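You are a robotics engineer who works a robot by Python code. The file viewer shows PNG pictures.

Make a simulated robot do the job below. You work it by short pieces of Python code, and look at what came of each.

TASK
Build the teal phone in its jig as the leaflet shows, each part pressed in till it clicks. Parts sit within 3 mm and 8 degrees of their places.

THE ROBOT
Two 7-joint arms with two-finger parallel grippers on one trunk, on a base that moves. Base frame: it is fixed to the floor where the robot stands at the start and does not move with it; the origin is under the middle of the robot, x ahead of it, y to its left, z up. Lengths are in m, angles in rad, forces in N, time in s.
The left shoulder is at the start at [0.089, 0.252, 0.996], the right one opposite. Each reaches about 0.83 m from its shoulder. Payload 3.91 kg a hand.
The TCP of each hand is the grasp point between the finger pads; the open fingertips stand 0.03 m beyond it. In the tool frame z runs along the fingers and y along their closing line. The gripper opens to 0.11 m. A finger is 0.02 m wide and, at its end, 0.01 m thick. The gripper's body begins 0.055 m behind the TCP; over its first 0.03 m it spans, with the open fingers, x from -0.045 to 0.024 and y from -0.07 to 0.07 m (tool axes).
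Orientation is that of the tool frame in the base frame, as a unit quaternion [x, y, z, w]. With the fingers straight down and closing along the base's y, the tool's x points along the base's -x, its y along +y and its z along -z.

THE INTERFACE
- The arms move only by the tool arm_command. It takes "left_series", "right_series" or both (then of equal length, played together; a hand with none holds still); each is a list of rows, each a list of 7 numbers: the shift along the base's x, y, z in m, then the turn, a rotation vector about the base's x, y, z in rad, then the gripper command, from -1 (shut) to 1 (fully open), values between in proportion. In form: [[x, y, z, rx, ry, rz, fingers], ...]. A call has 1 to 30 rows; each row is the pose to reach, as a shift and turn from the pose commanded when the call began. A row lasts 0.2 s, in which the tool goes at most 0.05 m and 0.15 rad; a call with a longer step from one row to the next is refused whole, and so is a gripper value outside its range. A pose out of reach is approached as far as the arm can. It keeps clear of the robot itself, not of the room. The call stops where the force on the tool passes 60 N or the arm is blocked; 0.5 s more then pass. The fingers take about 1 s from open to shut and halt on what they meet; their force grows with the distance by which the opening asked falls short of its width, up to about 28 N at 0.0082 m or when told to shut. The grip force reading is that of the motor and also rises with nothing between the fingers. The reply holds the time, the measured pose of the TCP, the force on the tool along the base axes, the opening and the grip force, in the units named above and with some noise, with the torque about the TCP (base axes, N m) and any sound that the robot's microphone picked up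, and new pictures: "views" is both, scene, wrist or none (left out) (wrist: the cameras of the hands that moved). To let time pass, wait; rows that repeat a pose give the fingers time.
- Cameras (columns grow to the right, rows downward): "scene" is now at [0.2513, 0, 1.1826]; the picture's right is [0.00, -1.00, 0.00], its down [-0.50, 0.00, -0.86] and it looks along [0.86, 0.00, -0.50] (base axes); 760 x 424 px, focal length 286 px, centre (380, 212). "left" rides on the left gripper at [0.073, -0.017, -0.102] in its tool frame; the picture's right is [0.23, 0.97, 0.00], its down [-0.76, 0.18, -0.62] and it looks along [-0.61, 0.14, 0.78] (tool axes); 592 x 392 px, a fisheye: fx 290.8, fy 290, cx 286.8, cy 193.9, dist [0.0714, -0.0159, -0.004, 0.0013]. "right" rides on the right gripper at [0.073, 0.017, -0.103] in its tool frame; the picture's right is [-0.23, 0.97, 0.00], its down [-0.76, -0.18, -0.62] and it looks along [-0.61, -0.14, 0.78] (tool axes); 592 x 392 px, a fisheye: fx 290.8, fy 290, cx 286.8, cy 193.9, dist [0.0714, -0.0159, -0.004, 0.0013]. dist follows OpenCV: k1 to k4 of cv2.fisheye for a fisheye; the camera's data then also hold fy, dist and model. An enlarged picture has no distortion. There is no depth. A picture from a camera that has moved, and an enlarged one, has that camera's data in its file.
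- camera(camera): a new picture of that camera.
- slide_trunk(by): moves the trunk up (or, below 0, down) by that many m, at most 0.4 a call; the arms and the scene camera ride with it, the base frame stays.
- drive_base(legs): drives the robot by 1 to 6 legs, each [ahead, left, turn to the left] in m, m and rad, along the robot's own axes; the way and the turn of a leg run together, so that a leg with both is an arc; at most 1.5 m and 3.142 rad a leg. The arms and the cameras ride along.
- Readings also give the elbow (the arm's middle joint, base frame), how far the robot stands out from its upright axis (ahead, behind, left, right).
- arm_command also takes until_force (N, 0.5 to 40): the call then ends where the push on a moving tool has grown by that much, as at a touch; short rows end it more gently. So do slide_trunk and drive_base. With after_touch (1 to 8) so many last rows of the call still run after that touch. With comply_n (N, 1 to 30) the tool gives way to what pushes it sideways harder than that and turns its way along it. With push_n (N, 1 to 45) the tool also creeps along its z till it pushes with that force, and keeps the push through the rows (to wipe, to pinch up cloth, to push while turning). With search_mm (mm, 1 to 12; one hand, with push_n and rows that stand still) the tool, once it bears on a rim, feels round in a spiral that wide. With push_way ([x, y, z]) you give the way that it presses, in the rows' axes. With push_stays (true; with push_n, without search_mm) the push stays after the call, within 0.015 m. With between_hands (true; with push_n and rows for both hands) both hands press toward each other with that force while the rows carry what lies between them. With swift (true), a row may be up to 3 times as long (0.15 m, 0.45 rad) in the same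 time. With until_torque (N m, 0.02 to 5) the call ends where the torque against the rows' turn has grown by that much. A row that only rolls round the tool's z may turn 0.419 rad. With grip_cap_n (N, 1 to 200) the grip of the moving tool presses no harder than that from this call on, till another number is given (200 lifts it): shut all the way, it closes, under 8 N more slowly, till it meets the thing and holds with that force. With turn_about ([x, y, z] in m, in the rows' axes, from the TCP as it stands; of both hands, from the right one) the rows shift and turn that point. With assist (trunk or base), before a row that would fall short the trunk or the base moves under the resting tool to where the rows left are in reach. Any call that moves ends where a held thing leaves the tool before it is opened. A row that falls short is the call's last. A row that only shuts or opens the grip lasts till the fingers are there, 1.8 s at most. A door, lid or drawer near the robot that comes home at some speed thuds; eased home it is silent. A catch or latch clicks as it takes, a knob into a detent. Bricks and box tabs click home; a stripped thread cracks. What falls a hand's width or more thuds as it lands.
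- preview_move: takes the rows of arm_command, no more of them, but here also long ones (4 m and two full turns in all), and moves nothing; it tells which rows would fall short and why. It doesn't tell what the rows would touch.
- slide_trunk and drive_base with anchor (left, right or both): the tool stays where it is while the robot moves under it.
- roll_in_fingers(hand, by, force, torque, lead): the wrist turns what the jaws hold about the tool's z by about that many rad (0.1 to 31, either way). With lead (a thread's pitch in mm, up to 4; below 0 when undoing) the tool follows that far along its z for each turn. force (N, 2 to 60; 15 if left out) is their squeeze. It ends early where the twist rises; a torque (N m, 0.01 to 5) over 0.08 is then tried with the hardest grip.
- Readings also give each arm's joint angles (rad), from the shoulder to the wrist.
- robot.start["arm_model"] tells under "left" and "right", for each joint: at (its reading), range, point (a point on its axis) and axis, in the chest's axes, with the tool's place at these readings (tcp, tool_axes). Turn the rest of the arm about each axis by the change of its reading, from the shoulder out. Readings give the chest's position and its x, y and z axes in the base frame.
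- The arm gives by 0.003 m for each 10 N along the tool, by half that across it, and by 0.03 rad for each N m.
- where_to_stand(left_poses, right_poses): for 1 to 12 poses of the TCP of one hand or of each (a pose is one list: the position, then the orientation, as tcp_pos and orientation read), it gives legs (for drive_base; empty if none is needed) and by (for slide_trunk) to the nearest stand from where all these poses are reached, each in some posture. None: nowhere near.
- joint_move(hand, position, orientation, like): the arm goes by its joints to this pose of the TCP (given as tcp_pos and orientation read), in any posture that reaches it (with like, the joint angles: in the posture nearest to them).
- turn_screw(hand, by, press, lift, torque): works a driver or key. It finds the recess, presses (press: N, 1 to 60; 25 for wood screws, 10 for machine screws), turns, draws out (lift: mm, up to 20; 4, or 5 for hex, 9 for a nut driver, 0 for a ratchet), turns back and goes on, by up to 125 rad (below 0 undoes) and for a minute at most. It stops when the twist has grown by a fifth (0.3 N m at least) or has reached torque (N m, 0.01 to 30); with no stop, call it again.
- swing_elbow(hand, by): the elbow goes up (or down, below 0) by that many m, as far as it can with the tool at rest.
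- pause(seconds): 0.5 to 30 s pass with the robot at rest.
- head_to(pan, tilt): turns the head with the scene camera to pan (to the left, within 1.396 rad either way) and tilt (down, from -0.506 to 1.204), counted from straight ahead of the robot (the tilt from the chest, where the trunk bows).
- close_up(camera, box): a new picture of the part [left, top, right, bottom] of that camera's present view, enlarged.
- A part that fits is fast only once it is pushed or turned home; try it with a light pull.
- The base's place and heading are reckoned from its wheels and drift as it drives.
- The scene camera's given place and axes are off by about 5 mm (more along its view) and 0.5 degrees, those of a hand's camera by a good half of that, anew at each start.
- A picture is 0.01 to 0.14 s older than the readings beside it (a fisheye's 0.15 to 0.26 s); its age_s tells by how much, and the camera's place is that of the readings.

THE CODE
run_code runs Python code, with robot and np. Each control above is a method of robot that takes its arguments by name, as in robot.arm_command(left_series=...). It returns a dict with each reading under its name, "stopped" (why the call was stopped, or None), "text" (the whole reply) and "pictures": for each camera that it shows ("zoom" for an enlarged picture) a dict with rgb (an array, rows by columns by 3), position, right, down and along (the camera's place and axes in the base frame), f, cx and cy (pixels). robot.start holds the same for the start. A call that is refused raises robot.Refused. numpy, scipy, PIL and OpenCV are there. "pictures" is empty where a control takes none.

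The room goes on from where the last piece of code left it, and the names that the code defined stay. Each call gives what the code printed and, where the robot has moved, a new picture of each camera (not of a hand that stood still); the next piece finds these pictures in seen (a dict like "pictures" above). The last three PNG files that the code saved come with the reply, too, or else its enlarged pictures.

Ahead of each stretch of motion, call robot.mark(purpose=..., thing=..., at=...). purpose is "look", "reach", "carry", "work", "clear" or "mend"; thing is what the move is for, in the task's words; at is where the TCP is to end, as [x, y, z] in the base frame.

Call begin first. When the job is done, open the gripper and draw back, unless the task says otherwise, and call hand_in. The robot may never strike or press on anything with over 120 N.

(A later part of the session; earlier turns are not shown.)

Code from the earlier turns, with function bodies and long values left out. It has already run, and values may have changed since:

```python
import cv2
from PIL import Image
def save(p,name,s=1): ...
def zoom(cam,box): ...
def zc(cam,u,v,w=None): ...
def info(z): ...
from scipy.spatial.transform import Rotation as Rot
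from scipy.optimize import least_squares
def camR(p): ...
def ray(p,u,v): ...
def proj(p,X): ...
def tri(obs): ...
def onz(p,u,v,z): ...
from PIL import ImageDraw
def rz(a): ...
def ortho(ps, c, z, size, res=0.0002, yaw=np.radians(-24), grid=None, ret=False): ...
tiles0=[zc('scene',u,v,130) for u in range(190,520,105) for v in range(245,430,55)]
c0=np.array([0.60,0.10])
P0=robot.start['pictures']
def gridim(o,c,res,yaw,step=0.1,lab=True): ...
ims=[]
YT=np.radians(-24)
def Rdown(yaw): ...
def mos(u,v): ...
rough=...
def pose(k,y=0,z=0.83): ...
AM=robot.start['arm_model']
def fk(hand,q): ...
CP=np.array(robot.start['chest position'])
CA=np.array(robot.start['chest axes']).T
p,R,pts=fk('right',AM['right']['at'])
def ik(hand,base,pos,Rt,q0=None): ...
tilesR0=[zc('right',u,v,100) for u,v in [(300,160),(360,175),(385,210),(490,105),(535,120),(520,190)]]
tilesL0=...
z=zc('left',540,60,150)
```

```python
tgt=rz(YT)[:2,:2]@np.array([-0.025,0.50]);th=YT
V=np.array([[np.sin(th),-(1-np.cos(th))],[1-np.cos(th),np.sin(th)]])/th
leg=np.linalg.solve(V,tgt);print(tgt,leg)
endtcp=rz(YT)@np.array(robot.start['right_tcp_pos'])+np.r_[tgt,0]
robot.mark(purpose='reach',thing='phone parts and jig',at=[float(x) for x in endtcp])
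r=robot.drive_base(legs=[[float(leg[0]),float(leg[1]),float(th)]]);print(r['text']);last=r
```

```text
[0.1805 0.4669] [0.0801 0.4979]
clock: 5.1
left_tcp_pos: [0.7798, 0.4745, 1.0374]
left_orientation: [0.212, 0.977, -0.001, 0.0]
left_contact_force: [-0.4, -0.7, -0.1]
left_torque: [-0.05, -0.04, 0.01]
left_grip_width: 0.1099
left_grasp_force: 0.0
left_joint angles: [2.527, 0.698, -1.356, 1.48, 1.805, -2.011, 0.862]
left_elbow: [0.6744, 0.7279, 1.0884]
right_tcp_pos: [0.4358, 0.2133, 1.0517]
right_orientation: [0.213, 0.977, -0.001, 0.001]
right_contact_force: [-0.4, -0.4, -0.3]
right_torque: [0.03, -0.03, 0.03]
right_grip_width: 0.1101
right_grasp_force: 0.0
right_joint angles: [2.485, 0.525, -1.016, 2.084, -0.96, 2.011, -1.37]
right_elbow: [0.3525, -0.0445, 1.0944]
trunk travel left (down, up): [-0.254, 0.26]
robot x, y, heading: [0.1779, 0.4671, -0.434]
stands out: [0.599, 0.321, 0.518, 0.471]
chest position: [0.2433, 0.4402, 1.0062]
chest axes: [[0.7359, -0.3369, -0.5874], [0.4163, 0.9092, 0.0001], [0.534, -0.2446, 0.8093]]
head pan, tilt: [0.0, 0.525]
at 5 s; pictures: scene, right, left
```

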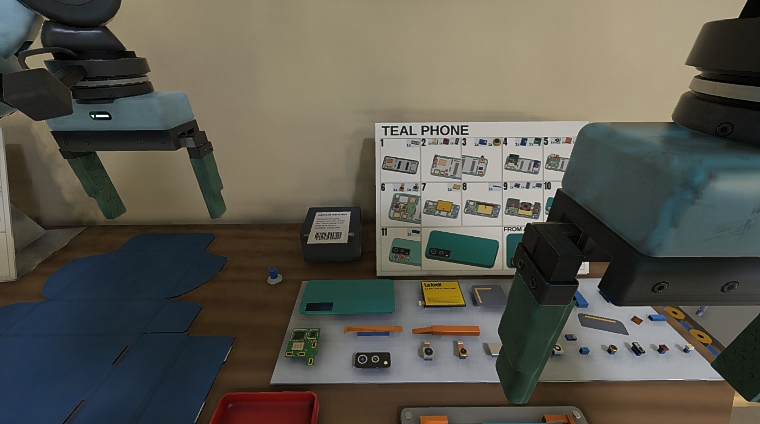

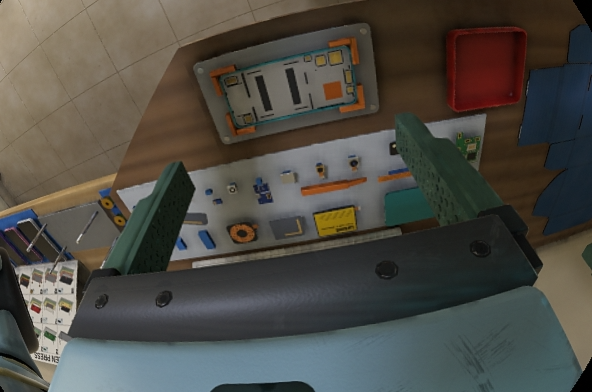

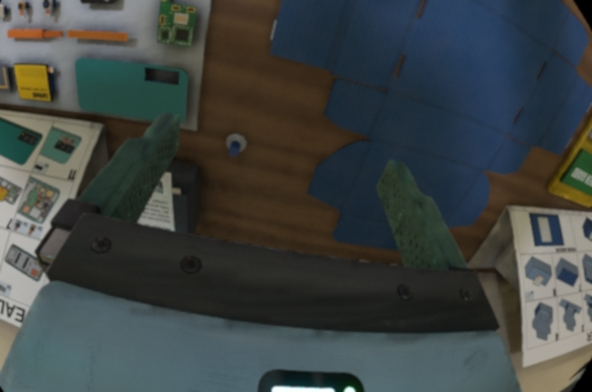

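```python
TB=rz(YT)
def B(p): return (np.asarray(p,float)/1000)@TB.T      # table mm -> base m
def T(p): return (np.asarray(p,float)@TB)*1000
leaf1=[zc('scene',u,v,110) for u in (425,510) for v in (160,205,250)]
robot.mark(purpose='look',thing='jig and parts',at=[float(x) for x in last['right_tcp_pos']])
r=robot.head_to(pan=-0.45,tilt=0.95);last=r
def full(cam): return robot.camera(camera=cam)['pictures'][cam]
def zat(cam,pT,w=None,p=None):
    p=p or full(cam);u,v=proj(p,B(pT))[0];return zc(cam,u,v,w)
def orthoT(ps,c,size,res=0.1,gain=1.0,grid=None,yaw=0):
    o=ortho(ps,B(c)[:2],c[2]/1000,(size[0]/1000,size[1]/1000),res/1000,YT+yaw)
    o=np.clip(o*gain,0,255).astype('uint8')
    if grid:
        im=Image.fromarray(o);d=ImageDraw.Draw(im);H,W=o.shape[:2]
        for a in np.arange(np.ceil((c[0]-H/2*res)/grid),np.floor((c[0]+H/2*res)/grid)+1)*grid:
            v=H/2-(a-c[0])/res; d.line([(0,v),(12,v)],fill=(255,255,0)); d.text((14,v-5),'%g'%a,fill=(255,255,0))
        for b in np.arange(np.ceil((c[1]-W/2*res)/grid),np.floor((c[1]+W/2*res)/grid)+1)*grid:
            u=W/2-(b-c[1])/res; d.line([(u,0),(u,12)],fill=(255,255,0)); d.text((u-8,14),'%g'%b,fill=(255,255,0))
        o=np.array(im)
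    return o
pr=full('right');ps_=full('scene')
jigpts=[(350,b,795) for b in (320,380,440)]
tR1=[zat('right',q,None,pr) for q in jigpts+[(490,b,795) for b in (210,290,380,460)]+[(585,b,795) for b in (230,310,400,520)]+[(490,620,795)]]
tS1=[zat('scene',q,None,ps_) for q in [(a,b,795) for a in (320,380) for b in (330,430)]+[(a,b,795) for a in (490,580) for b in (80,200,330,460,590)]]
save(orthoT(tR1[:3],(350,380,795),(200,110),0.125,1.5,10),'a.png')
save(orthoT(tS1[:4],(350,380,795),(200,110),0.125,1.5,10),'b.png')
```

```text
at 6 s; pictures: scene, a.png, b.png
```

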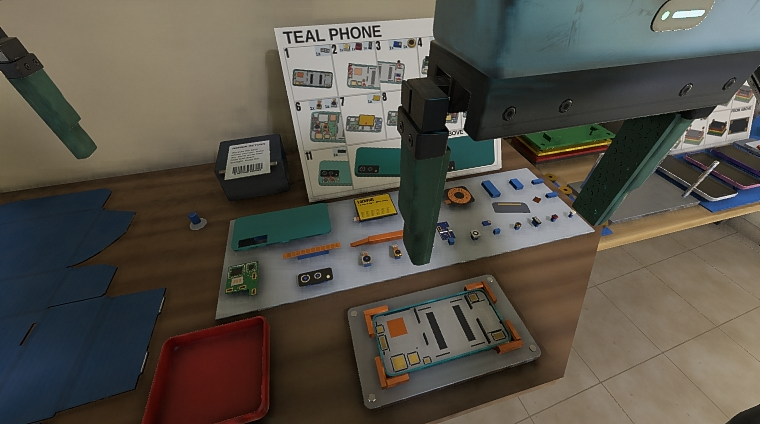

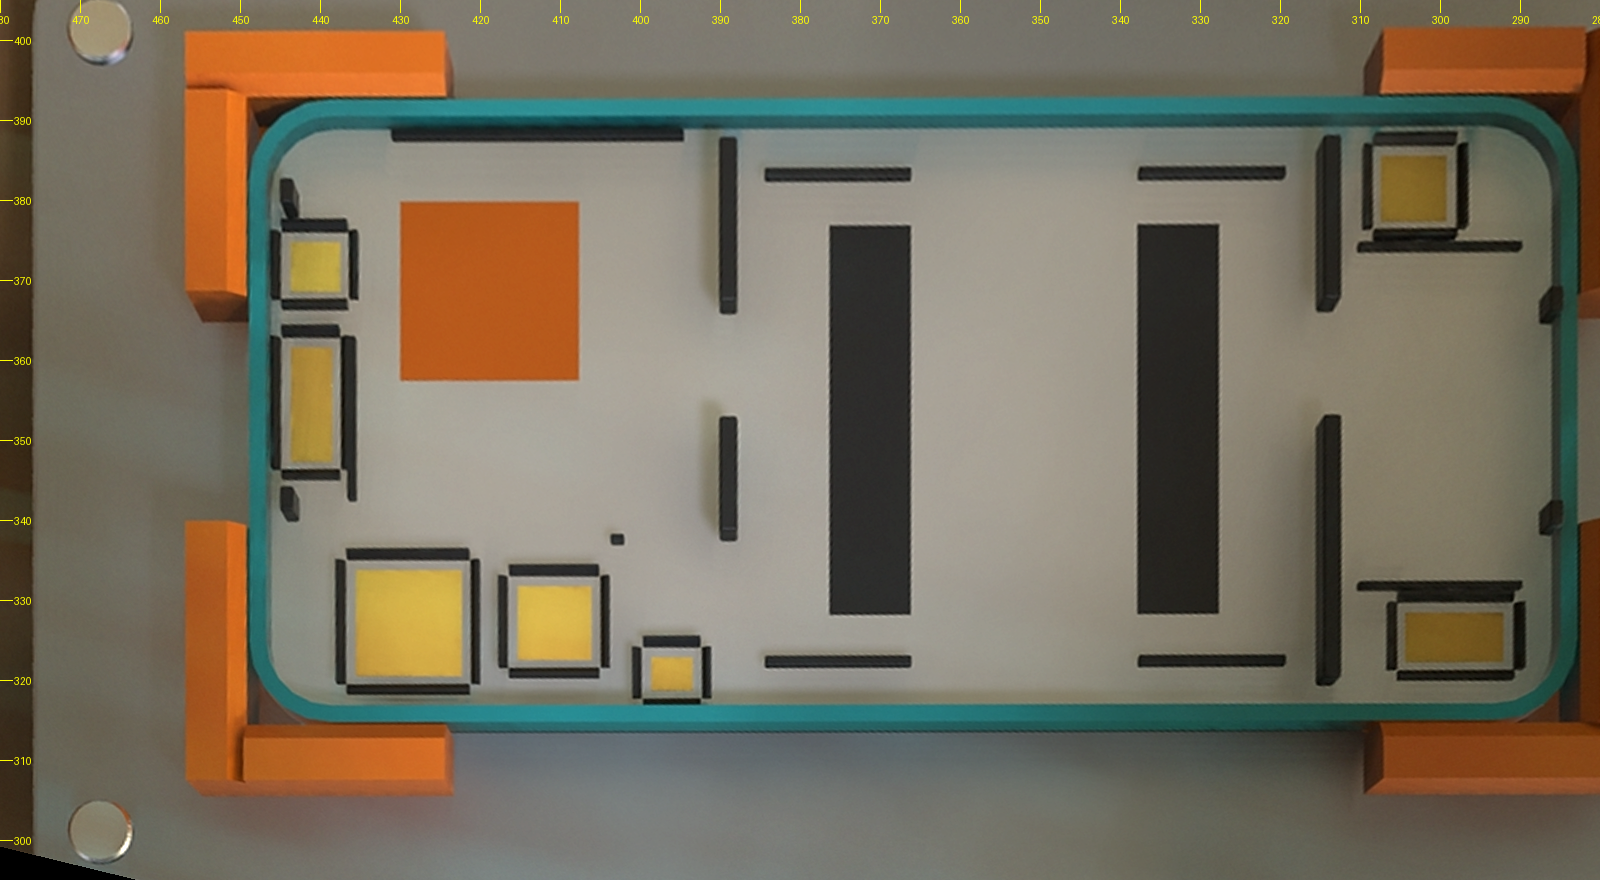

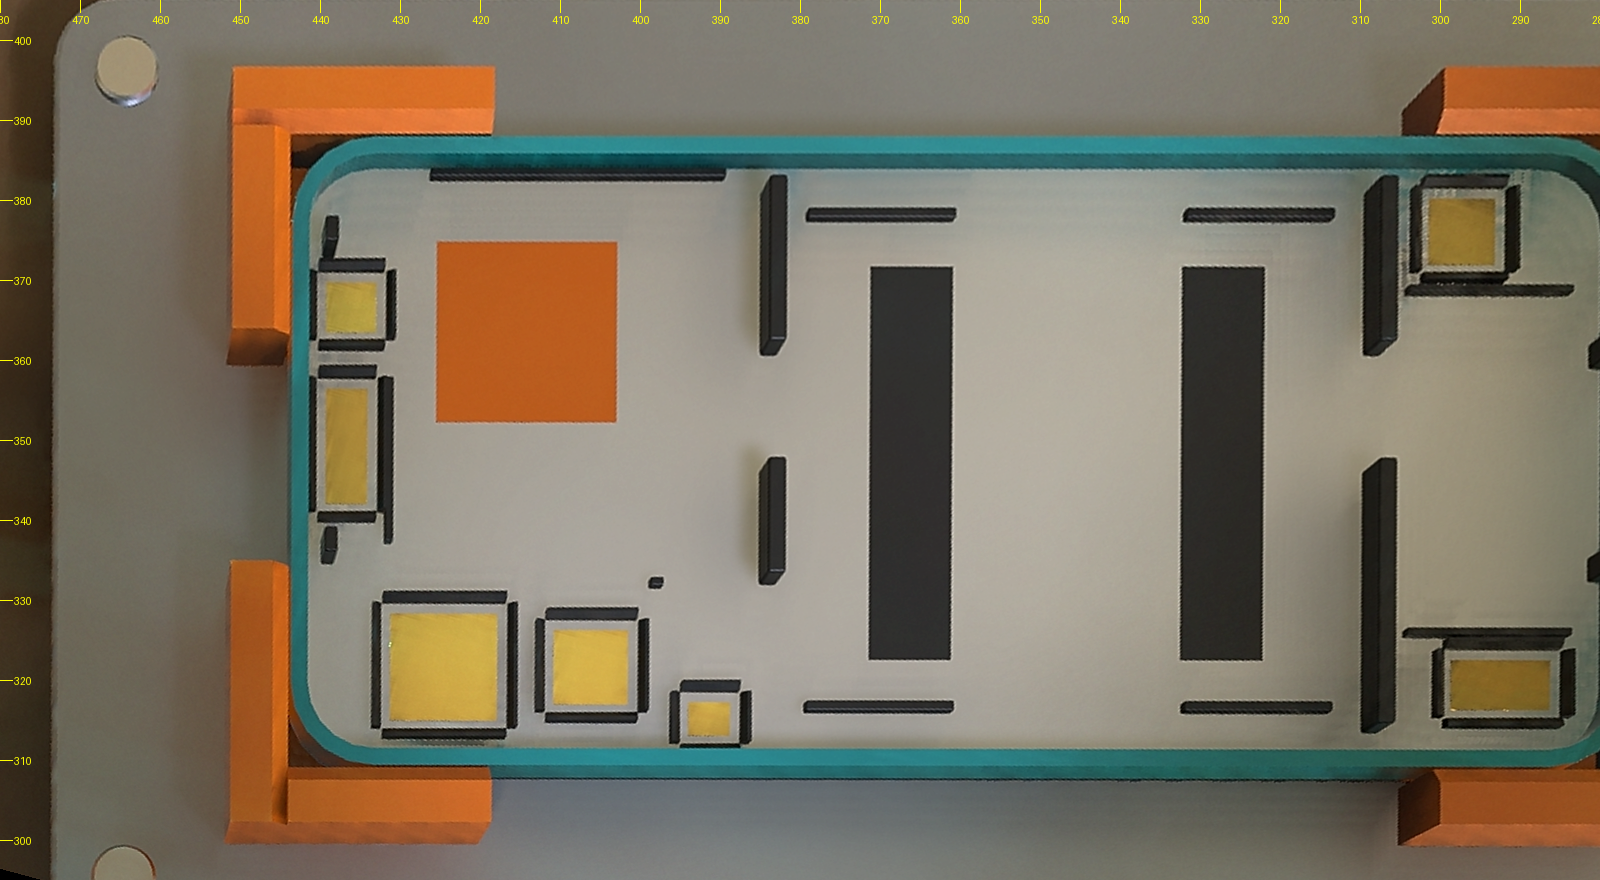

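```python
save(orthoT(tR1[3:],(540,330,797),(330,180),0.2,1.4,10),'a.png')
save(orthoT(tS1[4:],(530,335,797),(640,200),0.35,1.4,20),'b.png')
print(T(tR1[0]['position']),T(tS1[0]['position']))
```

```text
[ 239.864   389.8673 1152.1   ] [ 210.1581  478.2236 1161.2   ]
at 6 s; pictures: a.png, b.png
```

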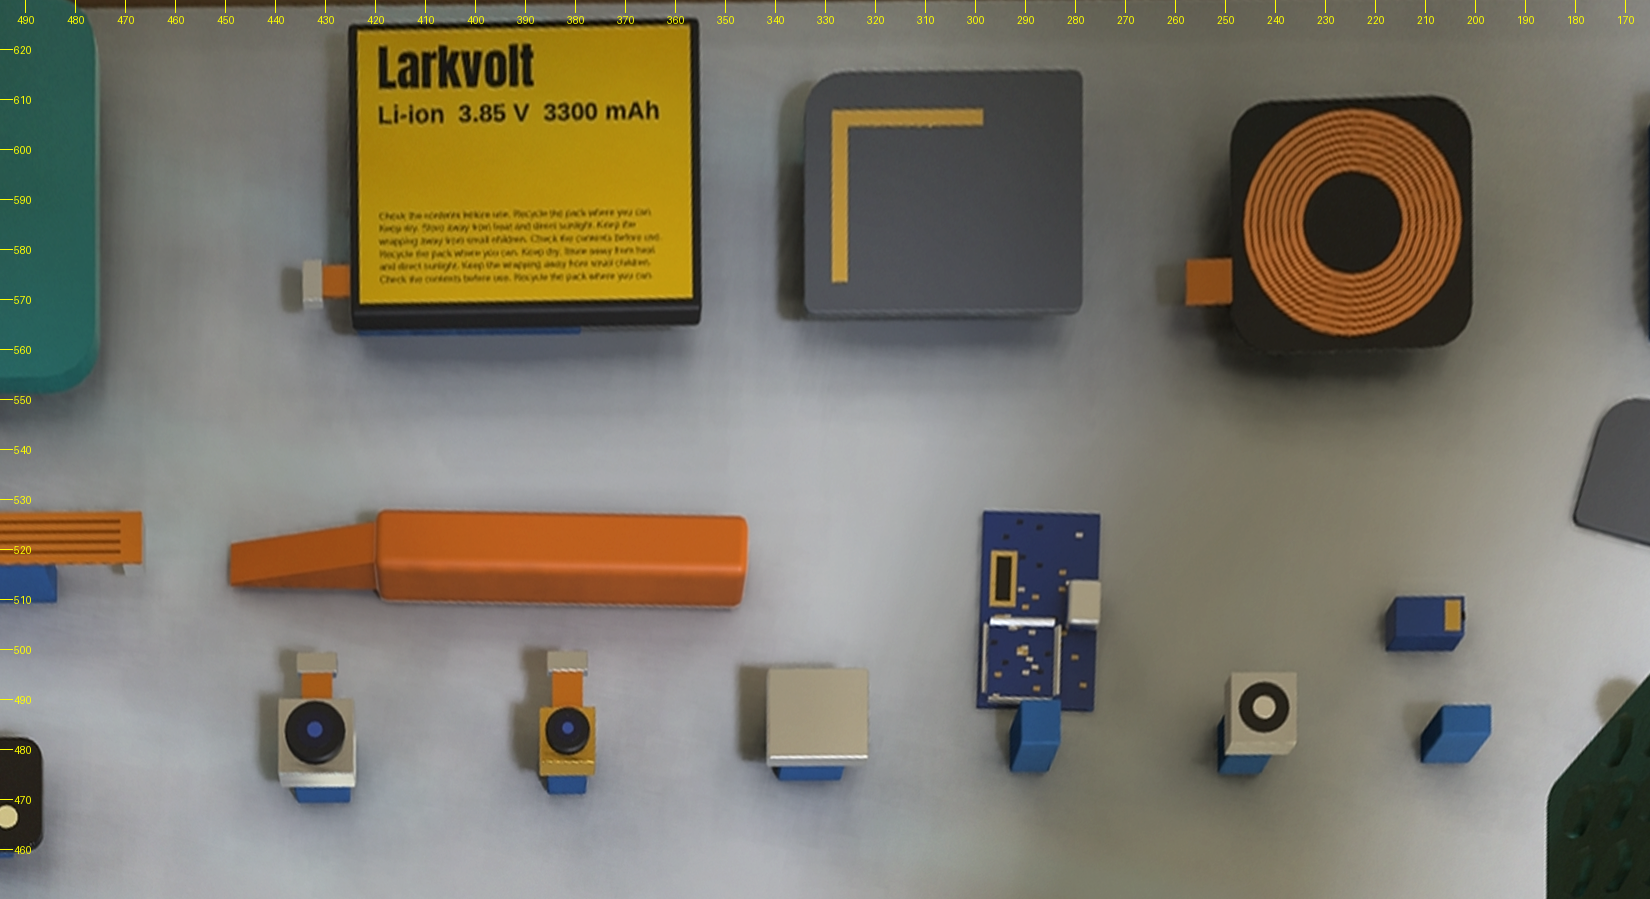

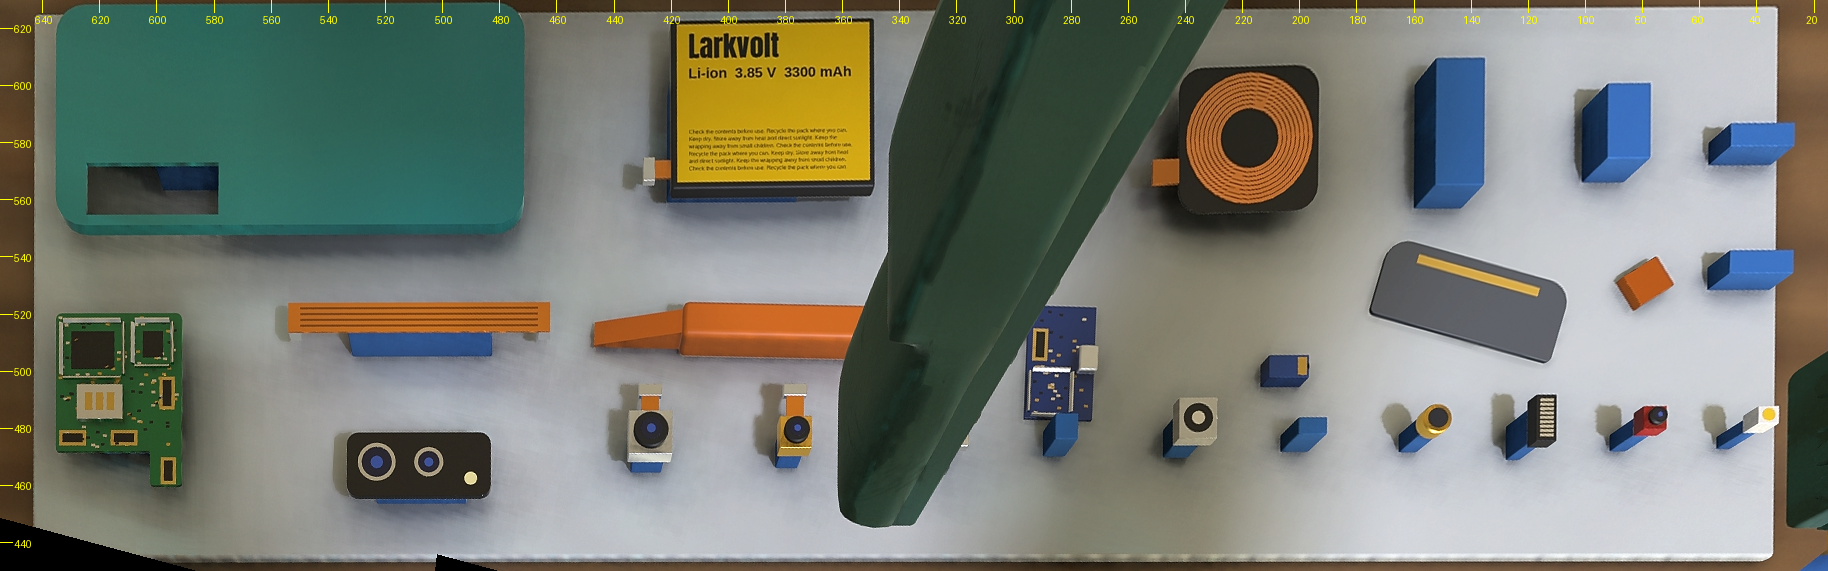

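```python
from scipy.ndimage import map_coordinates, gaussian_filter1d
VW={};FT={};OB={}
def nompose(p): return TB.T@camR(p),T(p['position'])
def addview(name,tiles,cam,stand):
    R,t=nompose(tiles[0]);VW[name]=dict(tiles=list(tiles),Rn=R,tn=t,R=R.copy(),t=t.copy(),cam=cam,stand=stand)
    if 'MNT' in globals():
        m=MNT[cam];VW[name]['R']=R@Rot.from_rotvec(m[:3]).as_matrix();VW[name]['t']=t+R@m[3:]
    return VW[name]
def samp(v,X):
    v=VW[v] if isinstance(v,str) else v
    sh=X.shape[:-1];c=(X.reshape(-1,3)-v['t'])@v['R'];xy=c[:,:2]/c[:,2:3]
    out=np.zeros((len(c),3));wt=np.zeros(len(c))
    for p in v['tiles']:
        q=xy*p['f']+np.array([p['cx'],p['cy']])-0.5;h,w=p['rgb'].shape[:2]
        m=np.clip(np.minimum(np.minimum(q[:,0],w-1-q[:,0]),np.minimum(q[:,1],h-1-q[:,1]))-1,0,None)*(c[:,2]>0)*(p['f']/1000)**6
        if m.max()<=0: continue
        q=q.reshape(-1,sh[-1],2).astype('float32')
        im=cv2.remap(np.ascontiguousarray(p['rgb']).astype('float32'),q[...,0],q[...,1],cv2.INTER_CUBIC).reshape(-1,3)
        out+=im*m[:,None];wt+=m
    out/=np.maximum(wt,1e-12)[:,None]
    return out.reshape(sh+(3,)),(wt>0).reshape(sh)
def orth(v,c,size,res=0.1,yaw=0):
    W=int(round(size[0]/res));H=int(round(size[1]/res))
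    uu,vv=np.meshgrid((np.arange(W)-W/2+.5)*res,(np.arange(H)-H/2+.5)*res)
    X=np.array(c[:3],float)+np.stack([-vv,-uu,0*uu],-1)@rz(yaw).T
    return samp(v,X)
def ov(v,c,size,res=0.1,gain=None,grid=5,yaw=0,polys=(),label=None):
    o,m=orth(v,c,size,res,yaw)
    if gain is None: gain=235/max(30,np.percentile(o,99))
    im=Image.fromarray(np.clip(255*(np.clip(o*gain,0,255)/255)**0.8,0,255).astype('uint8'));d=ImageDraw.Draw(im);H,W=o.shape[:2]
    if grid:
        for a in np.arange(np.ceil((c[0]-H/2*res)/grid),np.floor((c[0]+H/2*res)/grid)+1)*grid:
            y=H/2-(a-c[0])/res; d.line([(0,y),(8,y)],fill=(255,255,0)); d.text((10,y-5),'%g'%a,fill=(255,0,255))
        for b in np.arange(np.ceil((c[1]-W/2*res)/grid),np.floor((c[1]+W/2*res)/grid)+1)*grid:
            u=W/2-(b-c[1])/res; d.line([(u,0),(u,8)],fill=(255,255,0)); d.text((u-8,10),'%g'%b,fill=(255,0,255))
    t=(VW[v] if isinstance(v,str) else v)['t']
    for k,P in enumerate(polys):
        P=np.array(P,float);Q=t+(P-t)*((c[2]-t[2])/(P[:,2:3]-t[2]));Q=(Q-np.array(c[:3]))@rz(yaw)
        pts=[(W/2-q[1]/res-.5,H/2-q[0]/res-.5) for q in Q];d.line(pts+pts[:1],fill=[(0,255,0),(255,0,0),(0,255,255),(255,0,255)][k%4])
    if label or isinstance(v,str): d.text((W-70,H-12),label or v,fill=(255,0,0))
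    return np.array(im)
def outline(p):
    if len(p)==4:
        th=np.linspace(0,2*np.pi,40);return np.array(p[:3])+p[3]*np.stack([np.cos(th),np.sin(th),0*th],1)
    return np.array(p[:3])+np.array([[p[3],p[4],0],[p[3],-p[4],0],[-p[3],-p[4],0],[-p[3],p[4],0]])@rz(p[5]).T
def edges(v,p,d=0.6,sides=(0,1,2,3),thr=4):
    v=VW[v] if isinstance(v,str) else v
    p=np.array(p,float);st=0.025;off=np.arange(-d-0.3,d+0.3+1e-6,st);segs=[]
    if len(p)==4:
        for k in range(12):
            th=np.linspace(k-.5,k+.5,12)*np.pi/6;n=np.stack([np.cos(th),np.sin(th),0*th],1);n0=np.array([np.cos(k*np.pi/6),np.sin(k*np.pi/6),0])
            segs.append((0,p[:3]+n*p[3],n,p[:3]+n0*p[3],n0))
    else:
        Rr=rz(p[5])
        for s in sides:
            n=Rr[:,s%2]*(1 if s<2 else -1);e=Rr[:,1-s%2];h=p[3+s%2];l=p[4-s%2]*0.8
            for k in range(3):
                u=np.linspace(-l+k*2*l/3,-l+(k+1)*2*l/3,24)[:,None];P=p[:3]+n*h+u*e
                segs.append((s,P,np.tile(n,(24,1)),P.mean(0),n))
    res=[]
    for s,P,n,P0_,n0 in segs:
        im,m=samp(v,P[:,None,:]+off[None,:,None]*n[:,None,:])
        if not m.all(): continue
        g=np.linalg.norm(gaussian_filter1d(im.mean(0),3,axis=0,order=1),axis=1)/st
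        i=12+np.argmax(g[12:-12])
        if i<=12 or i>=len(g)-13 or g[i]<thr: continue
        w=np.clip(g[i-10:i+11]-0.6*g[i],0,None);o=(w*off[i-10:i+11]).sum()/w.sum()
        c=(P0_+o*n0-v['t'])@v['R'];res.append((s,)+tuple(c/np.linalg.norm(c)))
    return np.array(res).reshape(-1,4)
def eres(p,R,t,ob):
    D=ob[:,1:]@R.T;X=t+D*((p[2]-t[2])/D[:,2:3])-p[:3]
    if len(p)==4: return np.hypot(X[:,0],X[:,1])-p[3]
    X=X@rz(p[5]);s=ob[:,0].astype(int)
    return X[np.arange(len(s)),s%2]*np.where(s<2,1,-1)-p[3+s%2]
def fit1(v,p,d=0.6,free=None,it=2,sides=(0,1,2,3)):
    vv=VW[v] if isinstance(v,str) else v
    p=np.array(p,float);free=free or ([0,1,3] if len(p)==4 else [0,1,3,4,5])
    for k in range(it):
        ob=edges(vv,p,d if k==0 else min(d,0.35),sides)
        if len(ob)<2*len(sides): return p,ob,9
        def f(x):
            q=p.copy();q[free]=x;return np.r_[eres(q,vv['R'],vv['t'],ob),1e-3*(x-p[free])]
        s=least_squares(f,p[free],loss='soft_l1',f_scale=0.04);p[free]=s.x
    return p,ob,float(np.sqrt(np.mean(s.fun[:len(ob)]**2)))
def lift(v,a,b,z0,z):
    t=VW[v]['t'];k=(z-t[2])/(z0-t[2]);return t+(np.array([a,b,z0])-t)*k,k
def addf(name,v,a,b,z0,z,dims,d=0.6):
    c,k=lift(v,a,b,z0,z);p=np.r_[c,np.array(dims[:2])*k,dims[2:]]
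    p,ob,e=fit1(v,p,d);FT[name]=dict(p=p,ref=v);OB[(v,name)]=ob;print(name,p.round(2),len(ob),round(e,3))
def match(v,name,rng=3,ref=None):
    f=FT[name];p=f['p'];res=0.1 if rng<8 else 0.2
    yaw=p[5] if len(p)==6 else 0
    sz=np.array([p[4],p[3]] if len(p)==6 else [p[3],p[3]])*2+2.4
    sz=np.round(sz/res/2)*res*2
    A,_=orth(ref or f['ref'],p,sz,res,yaw);Bm,m=orth(v,p,sz+2*rng,res,yaw)
    if m.mean()<0.3: return None,0
    s=cv2.matchTemplate(Bm.astype('float32'),A.astype('float32'),cv2.TM_CCOEFF_NORMED);s[~np.isfinite(s)]=0;s[s>0.9999]=0
    i,j=np.unravel_index(np.argmax(s),s.shape);q=p.copy();q[:3]+=rz(yaw)@np.array([rng-i*res,rng-j*res,0])
    return q,s[i,j]
def observe(v,names=None,rng=3,smin=0.75,emax=0.1,verbose=True):
    out=[]
    for n in names or [k for k in FT if not FT[k].get('gone')]:
        if rng>0 and FT[n]['ref']!=v:
            q,s=match(v,n,rng)
            if s<smin: continue
        else: q,s=FT[n]['p'].copy(),1
        q2,ob,e=fit1(v,q,0.5)
        if e<emax and len(ob)>=10: OB[(v,n)]=ob;out.append((n,(q2[:2]-FT[n]['p'][:2]).round(2).tolist(),round(float(s),2),round(e,3)))
    if verbose: print(v,out)
    return out
addview('S0',tiles0,'scene',0);addview('R0',tilesR0,'right',0);addview('L0',tilesL0,'left',0)
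addview('S1',tS1,'scene',1);addview('R1',tR1,'right',1)
def pxr(u0,u1,v0,v1): return 405-(v0+v1)/16,480-(u0+u1)/16,[(v1-v0)/16,(u1-u0)/16,0.003]
JF=dict(cu_pad=(400,579,202,380),strip1=(829,911,226,614),strip2=(1137,1219,224,613),p_fcam=(290,340,241,291),p_ear=(291,332,348,462),p_cam1=(356,462,570,676),p_cam2=(517,591,586,660),p_flash=(651,693,657,690),p_motor=(1380,1446,156,221),p_jack=(1405,1503,612,662))
for n,u in JF.items():
    a,b,dm=pxr(*u);addf(n,'R1',a,b,795,795,dm)
def s1(u,v): return 630-v*0.35,655-u*0.35
for n,(u,v),z,dm in [('flash_d',(1769,414),799,[2.1]),('motor_d',(1438,417),798,[3.4]),('spk_d',(1198.5,417),798,[5.0]),('coil_d',(1249.5,138),796,[10.1]),('glass_1',(376.5,461.5),797,[6.6]),('glass_2',(428.5,461.5),797,[5.1]),('glass_3',(470.5,478),797,[2.3]),
   ('batt_l',(772,102.5),799,[27.3,33.5,0.015]),('bot_l',(1478,275.5),784,[1.5,22,-0.275]),('cam1_d',(651,428),801,[1.55]),('cam2_d',(797.5,427.5),801,[1.2]),('sim_m',(100,401),798,[3,1.3,0]),('con_m',(167,392.5),797,[5.5,2.5,0]),('con_s',(1040,344.5),785,[5.5,2.5,-0.03]),('con_b',(168,470.5),797,[4.5,2.5,0]),('con_1',(72.5,437.5),797,[2.5,4.5,0]),('con_2',(124,437.5),797,[2.5,4.5,0]),('jack_l',(1302.5,366),787,[3,1.5,0])]:
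    addf(n,'S1',*s1(u,v),797,z,dm,0.5)
for v in ('S0','R0','L0','S1'): observe(v,['cu_pad','coil_d','batt_l','bot_l','spk_d','glass_1'],rng=22,emax=0.2)
observe('R1',['coil_d','batt_l','bot_l','spk_d','glass_1'],rng=12,emax=0.2)
```

```text
cu_pad [368.58 418.79 795.    11.18  11.17  -0.  ] 12 0.004
strip1 [352.48 371.23 795.    24.34   5.09  -0.  ] 12 0.003
strip2 [352.61 332.74 795.    24.37   5.1   -0.  ] 12 0.005
p_fcam [371.65 440.55 795.     3.09   3.09  -0.01] 12 0.007
p_ear [354.4  441.05 795.     7.15   2.57   0.  ] 12 0.01
p_cam1 [327.1  428.88 795.     6.62   6.63  -0.  ] 12 0.005
p_cam2 [327.11 410.67 795.     4.6    4.61  -0.  ] 12 0.004
p_flash [320.79 396.01 795.     2.06   2.58  -0.01] 12 0.008
p_motor [381.38 303.29 795.     4.16   4.11   0.  ] 12 0.027
p_jack [325.32 298.21 795.     3.11   6.14   0.  ] 12 0.014
flash_d [483.44  38.19 799.     2.23] 12 0.047
motor_d [483.02 152.4  798.     3.48] 12 0.024
spk_d [483.01 236.13 798.     5.08] 12 0.023
coil_d [582.63 216.82 796.    10.26] 12 0.183
glass_1 [468.3  523.04 797.     6.63] 12 0.014
glass_2 [468.33 504.83 797.     5.12] 12 0.016
glass_3 [462.58 490.16 797.     2.27] 12 0.012
batt_l [592.06 384.8  799.    27.52  33.5    0.01] 10 0.052
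bot_l [545.05 125.31 784.     1.66  22.75  -0.27] 12 0.017
cam1_d [477.21 427.48 801.     1.53] 12 0.027
cam2_d [477.29 376.84 801.     1.13] 12 0.023
sim_m [488.78 619.66 798.     3.09   1.32  -0.02] 12 0.021
con_m [492.45 596.39 797.     5.62   2.69  -0.  ] 10 0.018
con_s [519.16 284.64 785.     5.84   2.75  -0.04] 12 0.006
con_b [465.17 595.99 797.     4.73   2.69  -0.01] 12 0.011
con_1 [476.7  629.48 797.     2.7    4.7   -0.01] 12 0.024
con_2 [476.71 611.48 797.     2.72   4.72  -0.  ] 12 0.033
jack_l [509.87 191.34 787.     3.25   1.67  -0.01] 12 0.04
S0 [('cu_pad', [-2.04, 10.42], 0.98, 0.014), ('coil_d', [2.61, 15.93], 0.88, 0.152), ('batt_l', [2.5, 14.27], 0.88, 0.016), ('bot_l', [2.64, 20.01], 0.96, 0.011), ('spk_d', [2.94, 15.25], 0.96, 0.016), ('glass_1', [2.56, 12.39], 0.96, 0.024)]
R0 [('cu_pad', [-5.12, 13.99], 0.98, 0.015), ('coil_d', [-0.39, 20.81], 0.86, 0.128), ('glass_1', [-1.5, 14.51], 0.91, 0.05)]
L0 [('cu_pad', [-1.48, 12.47], 0.97, 0.004), ('bot_l', [-1.44, 23.48], 0.89, 0.076), ('spk_d', [1.6, 20.37], 0.94, 0.017), ('glass_1', [3.2, 14.91], 0.93, 0.009)]
S1 [('cu_pad', [-5.09, -4.62], 0.98, 0.009), ('coil_d', [-0.0, 0.0], 1.0, 0.184), ('batt_l', [-0.0, -0.06], 1.0, 0.062), ('bot_l', [-0.0, -0.0], 1.0, 0.016), ('spk_d', [0.0, 0.0], 1.0, 0.023), ('glass_1', [-0.0, -0.0], 1.0, 0.014)]
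R1 [('coil_d', [3.76, 7.19], 0.95, 0.157), ('batt_l', [2.98, 5.23], 0.85, 0.057), ('spk_d', [4.74, 6.48], 0.97, 0.014)]
at 6 s; pictures: none, as the robot has not moved
```

```python
MNT={k:np.zeros(6) for k in ('scene','left','right')};ST0=np.zeros(3)
FT['coil_d']['w']=0.3
def rv(x): return Rot.from_rotvec(x).as_matrix()
def nomc(v,m,st):
    R=v['Rn']@rv(m[:3]);t=v['tn']+v['Rn']@m[3:]
    if v['stand']==0: Q=rz(st[2]);R=Q@R;t=Q@t+np.r_[st[:2],0]
    return R,t
def GN(X,blocks,it=8,verbose=False):
    keys=list(X);idx={};n=0
    for k in keys: idx[k]=np.arange(n,n+len(X[k]));n+=len(X[k])
    for _ in range(it):
        H=np.zeros((n,n));g=np.zeros(n);cost=0
        for ks,f,rob in blocks:
            xs=[X[k] for k in ks];r=f(*xs);J=[]
            for i,k in enumerate(ks):
                for j in range(len(xs[i])):
                    y=list(xs);y[i]=xs[i].copy();y[i][j]+=1e-6;J.append((f(*y)-r)/1e-6)
            J=np.array(J).T;w=1/(1+(r/rob)**2)**.5 if rob else np.ones(len(r))
            ii=np.concatenate([idx[k] for k in ks]);H[np.ix_(ii,ii)]+=J.T@(J*w[:,None]);g[ii]+=J.T@(r*w);cost+=(w*r*r).sum()
        dx=-np.linalg.solve(H+1e-9*np.eye(n),g)
        for k in keys: X[k]=X[k]+dx[idx[k]]
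        if verbose: print(round(cost,1),end=' ')
    C=np.sqrt(np.diag(np.linalg.inv(H+1e-9*np.eye(n))))
    return {k:C[idx[k]] for k in keys}
def BA(it=8,views=None):
    global ST0
    X={('m',k):MNT[k].copy() for k in MNT};X['st']=ST0.copy();bl=[]
    for k in MNT:
        sg=np.array([.009]*3+[5,5,7]) if k=='scene' else np.array([.005]*3+[3,3,3.])
        bl.append(([('m',k)],lambda x,sg=sg:x/sg,0))
    bl.append((['st'],lambda x:x/np.array([20,20,.03]),0))
    vs=views or list(VW)
    for n in vs:
        v=VW[n];X[('v',n)]=np.r_[0,0,0,v['t'],v.get('bias',0)]
        def f(x,m,st,v=v):
            R,t=nomc(v,m,st);return np.r_[Rot.from_matrix(R.T@v['R']@rv(x[:3])).as_rotvec()/0.002,(x[3:6]-t)/0.8,x[6]/0.02]
        bl.append(([('v',n),('m',v['cam']),'st'],f,0))
    for n,f_ in FT.items():
        X[('f',n)]=f_['p'].copy();bl.append(([('f',n)],lambda x,p=f_['p'].copy():(x-p)/100,0))
    for (vn,fn),ob in OB.items():
        if vn in vs and len(ob):
            bl.append(([('v',vn),('f',fn)],lambda x,p,R=VW[vn]['R'],ob=ob,w=FT[fn].get('w',1):w*eres(p,R@rv(x[:3]),x[3:6],ob)/0.05,1.5))
    C=GN(X,bl,it,True);print()
    for k in MNT: MNT[k]=X[('m',k)];print(k,MNT[k],C[('m',k)])
    ST0=X['st']
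    for n in vs: v=VW[n];x=X[('v',n)];v['R']=v['R']@rv(x[:3]);v['t']=x[3:6]
    for n in FT: FT[n]['p']=X[('f',n)]
    return C
def report(names=None):
    for n in names or FT:
        print(n,FT[n]['p'].round(3),{v:round(float(np.sqrt(np.mean(eres(FT[n]['p'],VW[v]['R'],VW[v]['t'],ob)**2))),2) for (v,f),ob in OB.items() if f==n})
import time;t0=time.time()
BA(12)
# re-seat single-view features on their rays at plausible heights
zf=FT['cu_pad']['p'][2];print({n:FT[n]['p'][2].round(2) for n in ['cu_pad','coil_d','batt_l','bot_l','spk_d','glass_1']},time.time()-t0)
def setz(n,z):
    f=FT[n];t=VW[f['ref']]['t'];p=f['p'];k=(z-t[2])/(p[2]-t[2]);p[:3]=t+(p[:3]-t)*k;p[3:5]*=k
for n in JF: setz(n,zf)
zs_=FT['spk_d']['p'][2];zb_=FT['bot_l']['p'][2]
for n,z in dict(flash_d=zs_+1,motor_d=zs_,cam1_d=zs_+3,cam2_d=zs_+3,sim_m=zs_-1,con_m=zs_-2,con_b=zs_-2,con_1=zs_-2,con_2=zs_-2,con_s=zb_+.3,jack_l=zb_+3.5).items(): setz(n,z)
for v in VW: observe(v,rng=3,emax=0.13,smin=0.8,verbose=False)
BA(10);report()
```

```text
46817.9 30255.8 23109.0 33232.0 37898.5 48089.9 77862.1 10368.6 104206.5 16413.7 5533.5 673.1 
scene [-0.0047 -0.0029  0.006  -5.4583 -1.6079  6.6008] [0.0018 0.0029 0.0024 2.066  1.9659 2.0411]
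left [-0.      0.0021 -0.0019 -1.9723 -3.3411 -5.3291] [0.0023 0.0026 0.0029 2.3794 2.2738 2.285 ]
right [ 0.0027  0.0012  0.0084  4.473  -0.725   0.8655] [0.0018 0.0023 0.0027 2.4302 1.9428 1.9387]
{'cu_pad': np.float64(807.77), 'coil_d': np.float64(805.29), 'batt_l': np.float64(808.45), 'bot_l': np.float64(796.96), 'spk_d': np.float64(807.6), 'glass_1': np.float64(807.22)} 0.2850666046142578
Traceback (most recent call last):
  File "code17", line 62, in <module>
    for v in VW: observe(v,rng=3,emax=0.13,smin=0.8,verbose=False)
                 ~~~~~~~^^^^^^^^^^^^^^^^^^^^^^^^^^^^^^^^^^^^^^^^^^
  File "code16", line 105, in observe
    q,s=match(v,n,rng)
        ~~~~~^^^^^^^^^
  File "code16", line 96, in match
    A,_=orth(ref or f['ref'],p,sz,res,yaw);Bm,m=orth(v,p,sz+2*rng,res,yaw)
        ~~~~^^^^^^^^^^^^^^^^^^^^^^^^^^^^^^
  File "code16", line 25, in orth
    uu,vv=np.meshgrid((np.arange(W)-W/2+.5)*res,(np.arange(H)-H/2+.5)*res)
          ~~~~~~~~~~~^^^^^^^^^^^^^^^^^^^^^^^^^^^^^^^^^^^^^^^^^^^^^^^^^^^^^
numpy._core._exceptions._ArrayMemoryError: Unable to allocate 856. GiB for an array with shape (339052, 339052) and data type float64
at 6 s; pictures: none, as the robot has not moved
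```

```python
def BA(it=8,views=None,verbose=True):
    global ST0
    X={('m',k):MNT[k].copy() for k in MNT};X['st']=ST0.copy();bl=[]
    for k in MNT:
        sg=np.array([.009]*3+[5,5,7]) if k=='scene' else np.array([.005]*3+[3,3,3.])
        bl.append(([('m',k)],lambda x,sg=sg:x/sg,0))
    bl.append((['st'],lambda x:x/np.array([20,20,.03]),0))
    vs=views or list(VW)
    for n in vs:
        v=VW[n];X[('v',n)]=np.r_[0,0,0,v['t']]
        def f(x,m,st,v=v):
            R,t=nomc(v,m,st);return np.r_[Rot.from_matrix(R.T@v['R']@rv(x[:3])).as_rotvec()/0.002,(x[3:6]-t)/0.8]
        bl.append(([('v',n),('m',v['cam']),'st'],f,0))
    cnt={n:sum(1 for (v,f) in OB if f==n and v in vs) for n in FT}
    for n,f_ in FT.items():
        X[('f',n)]=f_['p'].copy();sg=np.array([30,30,30 if cnt[n]>1 else 0.01,1,1,0.05])[:len(f_['p'])]
        bl.append(([('f',n)],lambda x,p=f_['p'].copy(),sg=sg:(x-p)/sg,0))
    for (vn,fn),ob in OB.items():
        if vn in vs and len(ob):
            bl.append(([('v',vn),('f',fn)],lambda x,p,R=VW[vn]['R'],ob=ob,w=FT[fn].get('w',1):w*eres(p,R@rv(x[:3]),x[3:6],ob)/SIG[0],1.5))
    for s in (2,0.3,0.05):
        SIG[0]=s;C=GN(X,bl,it,verbose and s==0.05)
    for k in MNT:
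        MNT[k]=X[('m',k)]
        if verbose: print('\n',k,MNT[k],C[('m',k)],end='')
    print();ST0=X['st']
    for n in vs: v=VW[n];x=X[('v',n)];v['R']=v['R']@rv(x[:3]);v['t']=x[3:6]
    for n in FT: FT[n]['p']=X[('f',n)]
    return C
SIG=[1]
VW.clear();FT.clear();OB.clear();MNT={k:np.zeros(6) for k in ('scene','left','right')};ST0=np.zeros(3)
addview('S0',tiles0,'scene',0);addview('R0',tilesR0,'right',0);addview('L0',tilesL0,'left',0)
addview('S1',tS1,'scene',1);addview('R1',tR1,'right',1)
import io,contextlib
with contextlib.redirect_stdout(io.StringIO()):
  for n,u in JF.items():
    a,b,dm=pxr(*u);addf(n,'R1',a,b,795,797,dm)
  for n,(u,v),z,dm in [('flash_d',(1769,414),799,[2.1]),('motor_d',(1438,417),798,[3.4]),('spk_d',(1198.5,417),798,[5.0]),('coil_d',(1249.5,138),796,[10.1]),('glass_1',(376.5,461.5),797,[6.6]),('glass_2',(428.5,461.5),797,[5.1]),('glass_3',(470.5,478),797,[2.3]),
   ('batt_l',(772,102.5),799,[27.5,33.5,0.015]),('bot_l',(1478,275.5),784,[1.5,22.5,-0.275]),('cam1_d',(651,428),801,[1.55]),('cam2_d',(797.5,427.5),801,[1.2]),('sim_m',(100,401),798,[3,1.3,0]),('con_m',(167,392.5),797,[5.5,2.5,0]),('con_s',(1040,344.5),785,[5.5,2.5,-0.03]),('con_b',(168,470.5),797,[4.5,2.5,0]),('con_1',(72.5,437.5),797,[2.5,4.5,0]),('con_2',(124,437.5),797,[2.5,4.5,0]),('jack_l',(1302.5,366),787,[3,1.5,0])]:
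    addf(n,'S1',*s1(u,v),797,z,dm,0.5)
  for v in VW: observe(v,['cu_pad','coil_d','batt_l','bot_l','spk_d','glass_1'],rng=22,emax=0.2,smin=0.84)
FT['coil_d']['w']=0.3
OB.pop(('L0','bot_l'),None)
BA();report(['cu_pad','coil_d','batt_l','bot_l','spk_d','glass_1'])
zf=FT['cu_pad']['p'][2]
for n in JF: setz(n,zf)
zs_=FT['spk_d']['p'][2];zb_=FT['bot_l']['p'][2]
for n,z in dict(flash_d=zs_+1,motor_d=zs_,cam1_d=zs_+3,cam2_d=zs_+3,sim_m=zs_-1,con_m=zs_-1.5,con_b=zs_-1.5,con_1=zs_-1.5,con_2=zs_-1.5,glass_2=zs_,glass_3=zs_,con_s=zb_+.5,jack_l=zb_+3.5).items(): setz(n,z)
for v in VW: observe(v,rng=3,emax=0.13,smin=0.8,verbose=False)
BA();report()
```

```text
173.9 140.3 138.2 138.2 138.2 138.2 138.2 138.2 
 scene [-0.0058 -0.0034  0.0052 -3.3767 -1.7263  4.7087] [0.0018 0.0028 0.0023 1.9505 1.8522 1.9847]
 left [ 0.0037  0.003  -0.0016  0.8885  0.9969 -2.6361] [0.0028 0.0028 0.003  2.2773 2.168  2.1518]
 right [ 0.0038  0.0011  0.0075  0.013  -0.3634  0.109 ] [0.0018 0.0023 0.0026 2.1944 1.835  1.8875]
cu_pad [365.143 420.096 799.116  11.027  11.031  -0.006] {'R1': 0.01, 'S0': 0.01, 'R0': 0.02, 'L0': 0.02, 'S1': 0.01}
coil_d [581.367 225.502 796.21   10.067] {'S1': 0.16, 'S0': 0.12, 'R0': 0.11, 'R1': 0.14}
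batt_l [591.713 390.497 799.402  27.029  33.031   0.005] {'S1': 0.01, 'S0': 0.01, 'R1': 0.03}
bot_l [541.204 138.787 787.42    1.6    22.087  -0.279] {'S1': 0.02, 'S0': 0.02}
spk_d [483.292 244.579 798.785   4.961] {'S1': 0.02, 'S0': 0.01, 'L0': 0.07, 'R1': 0.03}
glass_1 [470.136 527.098 798.262   6.546] {'S1': 0.01, 'S0': 0.02, 'R0': 0.06, 'L0': 0.05}
653.7 656.4 612.6 610.8 610.3 610.0 609.8 609.7 
 scene [-0.0057 -0.0028  0.0057 -5.1677 -2.2682  7.4643] [0.0016 0.0027 0.0023 1.9297 1.8535 1.9657]
 left [ 0.0002  0.0002 -0.0026 -1.9806 -3.66   -4.9943] [0.002  0.0025 0.0028 2.17   2.058  2.0241]
 right [0.004  0.0009 0.008  4.4465 0.1691 1.4455] [0.0015 0.0022 0.0026 2.1082 1.8277 1.8741]
cu_pad [363.819 422.971 808.372  10.714  10.719  -0.007] {'R1': 0.02, 'S0': 0.01, 'R0': 0.03, 'L0': 0.04, 'S1': 0.01}
strip1 [348.014 377.386 808.414  23.345   4.886  -0.006] {'R1': 0.03, 'S0': 0.02, 'R0': 0.01, 'S1': 0.02}
strip2 [347.819 340.472 808.435  23.349   4.889  -0.006] {'R1': 0.01, 'S0': 0.01, 'R0': 0.02, 'S1': 0.02}
p_fcam [366.85  443.855 808.44    2.967   2.956  -0.008] {'R1': 0.03, 'L0': 0.02, 'S1': 0.05}
p_ear [350.336 444.433 808.389   6.859   2.463  -0.007] {'R1': 0.02, 'L0': 0.03, 'S1': 0.03}
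p_cam1 [324.045 432.895 808.363   6.362   6.382  -0.008] {'R1': 0.02, 'S0': 0.18, 'L0': 0.04, 'S1': 0.03}
p_cam2 [323.92  415.408 808.479   4.427   4.426  -0.008] {'R1': 0.02, 'S0': 0.02, 'S1': 0.02}
p_flash [317.782 401.345 808.309   1.985   2.483  -0.009] {'R1': 0.01, 'S1': 0.02}
p_motor [375.17  312.134 808.401   3.97    3.944  -0.006] {'R1': 0.03, 'S1': 0.02}
p_jack [321.455 307.528 808.327   2.977   5.891  -0.004] {'R1': 0.02, 'S1': 0.02}
flash_d [477.612  64.766 809.022   2.118] {'S1': 0.04, 'S0': 0.02, 'R0': 0.02}
motor_d [478.104 172.626 807.872   3.281] {'S1': 0.03, 'S0': 0.02, 'L0': 0.08}
spk_d [478.546 252.305 808.021   4.822] {'S1': 0.02, 'S0': 0.02, 'L0': 0.07, 'R1': 0.04}
coil_d [573.89  233.67  805.462   9.754] {'S1': 0.16, 'S0': 0.12, 'R0': 0.13, 'R1': 0.16, 'L0': 0.14}
glass_1 [465.935 526.866 807.591   6.364] {'S1': 0.01, 'S0': 0.02, 'R0': 0.05, 'L0': 0.05}
glass_2 [465.829 509.366 807.612   4.912] {'S1': 0.01, 'S0': 0.04, 'R0': 0.07, 'L0': 0.05}
glass_3 [460.38  495.283 807.386   2.194] {'S1': 0.02, 'S0': 0.03, 'R0': 0.05, 'L0': 0.05, 'R1': 0.06}
batt_l [584.005 394.051 808.654  26.272  32.104   0.004] {'S1': 0.02, 'S0': 0.02, 'R1': 0.04}
bot_l [534.75  149.431 796.95    1.569  21.472  -0.28 ] {'S1': 0.02, 'S0': 0.03, 'R0': 0.04, 'L0': 0.08}
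cam1_d [474.642 435.    810.347   1.474] {'S1': 0.03, 'S0': 0.05, 'R0': 0.07, 'L0': 0.03, 'R1': 0.03}
cam2_d [474.371 386.43  810.393   1.085] {'S1': 0.02, 'S0': 0.05, 'L0': 0.03, 'R1': 0.03}
sim_m [487.369 620.49  807.043   2.984   1.269  -0.013] {'S1': 0.03, 'R1': 0.03}
con_m [491.082 598.155 805.439   5.528   2.624  -0.003] {'S1': 0.03, 'S0': 0.05, 'R0': 0.06, 'L0': 0.05}
con_s [512.319 299.273 796.816   5.556   2.629  -0.045] {'S1': 0.03, 'S0': 0.02, 'L0': 0.06, 'R1': 0.06}
con_b [464.891 597.831 805.445   4.571   2.629  -0.008] {'S1': 0.02, 'S0': 0.03, 'R0': 0.05, 'L0': 0.06, 'R1': 0.02}
con_1 [476.258 630.327 805.395   2.618   4.588  -0.009] {'S1': 0.03, 'S0': 0.04, 'R0': 0.05, 'L0': 0.07, 'R1': 0.05}
con_2 [476.135 612.839 805.426   2.631   4.589  -0.008] {'S1': 0.03, 'S0': 0.04, 'R0': 0.06, 'L0': 0.08, 'R1': 0.05}
jack_l [501.498 212.052 800.439   3.027   1.57   -0.01 ] {'S1': 0.04, 'L0': 0.03, 'R1': 0.04}
at 6 s; pictures: none, as the robot has not moved
```

```python
KNOWN={'batt_l':(27.03,33.03),'cu_pad':(11.03,11.03)}
def BA(it=5,views=None,verbose=True):
    global ST0
    X={('m',k):MNT[k].copy() for k in MNT};X['st']=ST0.copy();bl=[]
    for k in MNT:
        sg=np.array([.009]*3+[5,5,7]) if k=='scene' else np.array([.005]*3+[3,3,3.])
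        bl.append(([('m',k)],lambda x,sg=sg:x/sg,0))
    bl.append((['st'],lambda x:x/np.array([20,20,.03]),0))
    vs=views or list(VW)
    for n in vs:
        v=VW[n];X[('v',n)]=np.r_[0,0,0,v['t']]
        def f(x,m,st,v=v):
            R,t=nomc(v,m,st);return np.r_[Rot.from_matrix(R.T@v['R']@rv(x[:3])).as_rotvec()/0.002,(x[3:6]-t)/0.8]
        bl.append(([('v',n),('m',v['cam']),'st'],f,0))
    cnt={n:sum(1 for (v,f) in OB if f==n and v in vs) for n in FT}
    for n,f_ in FT.items():
        X[('f',n)]=f_['p'].copy();sg=np.array([100,100,100 if cnt[n]>1 else 0.01,3,3,0.05])[:len(f_['p'])];p=f_['p'].copy()
        if n in KNOWN: p[3:5]=KNOWN[n];sg[3:5]=0.04
        bl.append(([('f',n)],lambda x,p=p,sg=sg:(x-p)/sg,0))
    for (vn,fn),ob in OB.items():
        if vn in vs and len(ob):
            bl.append(([('v',vn),('f',fn)],lambda x,p,R=VW[vn]['R'],ob=ob,w=FT[fn].get('w',1)*VW[vn].get('w',1):w*eres(p,R@rv(x[:3]),x[3:6],ob)/SIG[0]*400/np.linalg.norm(p[:3]-x[3:6]),1.5))
    for s in (1,0.05):
        SIG[0]=s;C=GN(X,bl,it,verbose and s==0.05)
    for k in MNT:
        MNT[k]=X[('m',k)]
        if verbose and k!='left': print('\n',k,MNT[k],C[('m',k)],end='')
    print();ST0=X['st']
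    for n in vs: v=VW[n];x=X[('v',n)];v['R']=v['R']@rv(x[:3]);v['t']=x[3:6]
    for n in FT: FT[n]['p']=X[('f',n)]
    return C
VW['L0']['w']=0.4;VW['R0']['w']=0.7;OB.pop(('S0','p_cam1'),None)
BA();BA()
for n in FT: print(n,FT[n]['p'].round(3))
print({v:VW[v]['t'].round(1) for v in VW})
zf=FT['cu_pad']['p'][2]
c=(349,430,zf)
save(np.hstack([ov(v,c,(85,105),0.1) for v in ('S0','R1')]),'a.png')
```

```text
534.9 256.2 255.0 255.0 255.0 
 scene [-0.0057 -0.0029  0.0055 -3.7139 -2.4404  4.6885] [0.0016 0.0028 0.0023 1.9813 1.9484 1.9354]
 right [ 0.0039  0.0009  0.0077  0.2742  0.3203 -0.0889] [0.0016 0.0023 0.0026 1.9322 1.9243 1.9235]
539.0 255.7 254.5 254.5 254.5 
 scene [-0.0057 -0.003   0.0055 -3.6909 -2.4     4.7745] [0.0016 0.0028 0.0023 1.9813 1.9484 1.9354]
 right [0.0039 0.0009 0.0077 0.2552 0.306  0.005 ] [0.0016 0.0023 0.0026 1.9322 1.9243 1.9235]
cu_pad [365.684 420.149 799.634  11.034  11.032  -0.006]
strip1 [349.426 373.235 799.692  24.023   5.026  -0.006]
strip2 [349.241 335.25  799.72   24.027   5.029  -0.006]
p_fcam [368.804 441.646 799.696   3.061   3.048  -0.007]
p_ear [351.791 442.236 799.683   7.071   2.539  -0.006]
p_cam1 [324.733 430.351 799.726   6.542   6.546  -0.008]
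p_cam2 [324.633 412.356 799.729   4.553   4.553  -0.007]
p_flash [318.31  397.886 799.59    2.042   2.554  -0.009]
p_motor [377.394 306.091 799.682   4.086   4.057  -0.005]
p_jack [322.118 301.336 799.604   3.064   6.061  -0.003]
flash_d [482.835  51.619 800.406   2.179]
motor_d [483.325 162.591 799.193   3.394]
spk_d [483.77  244.57  799.329   4.974]
coil_d [581.867 225.432 796.723  10.057]
glass_1 [470.736 527.1   798.813   6.546]
glass_2 [470.628 509.088 798.843   5.053]
glass_3 [465.016 494.59  798.611   2.245]
batt_l [592.232 390.454 799.964  27.03   33.029   0.004]
bot_l [541.617 138.745 787.965   1.6    22.085  -0.28 ]
cam1_d [479.708 432.559 801.672   1.515]
cam2_d [479.433 382.576 801.744   1.113]
sim_m [492.757 623.434 798.254   3.07    1.306  -0.013]
con_m [496.591 600.451 796.608   5.694   2.691  -0.003]
con_s [518.516 292.907 787.789   5.702   2.696  -0.045]
con_b [469.638 600.116 796.599   4.705   2.694  -0.008]
con_1 [481.334 633.557 796.554   2.685   4.705  -0.009]
con_2 [481.217 615.565 796.575   2.702   4.713  -0.008]
jack_l [507.446 203.1   791.465   3.107   1.613  -0.011]
{'S0': array([ 231.8,   96.6, 1182.3]), 'R0': array([ 289. ,   -1.3, 1153.2]), 'L0': array([ 335.1,  398.3, 1140.5]), 'S1': array([ 217. ,  480.5, 1159.5]), 'R1': array([ 239.3,  390.1, 1152.8])}
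at 6 s; pictures: a.png
```

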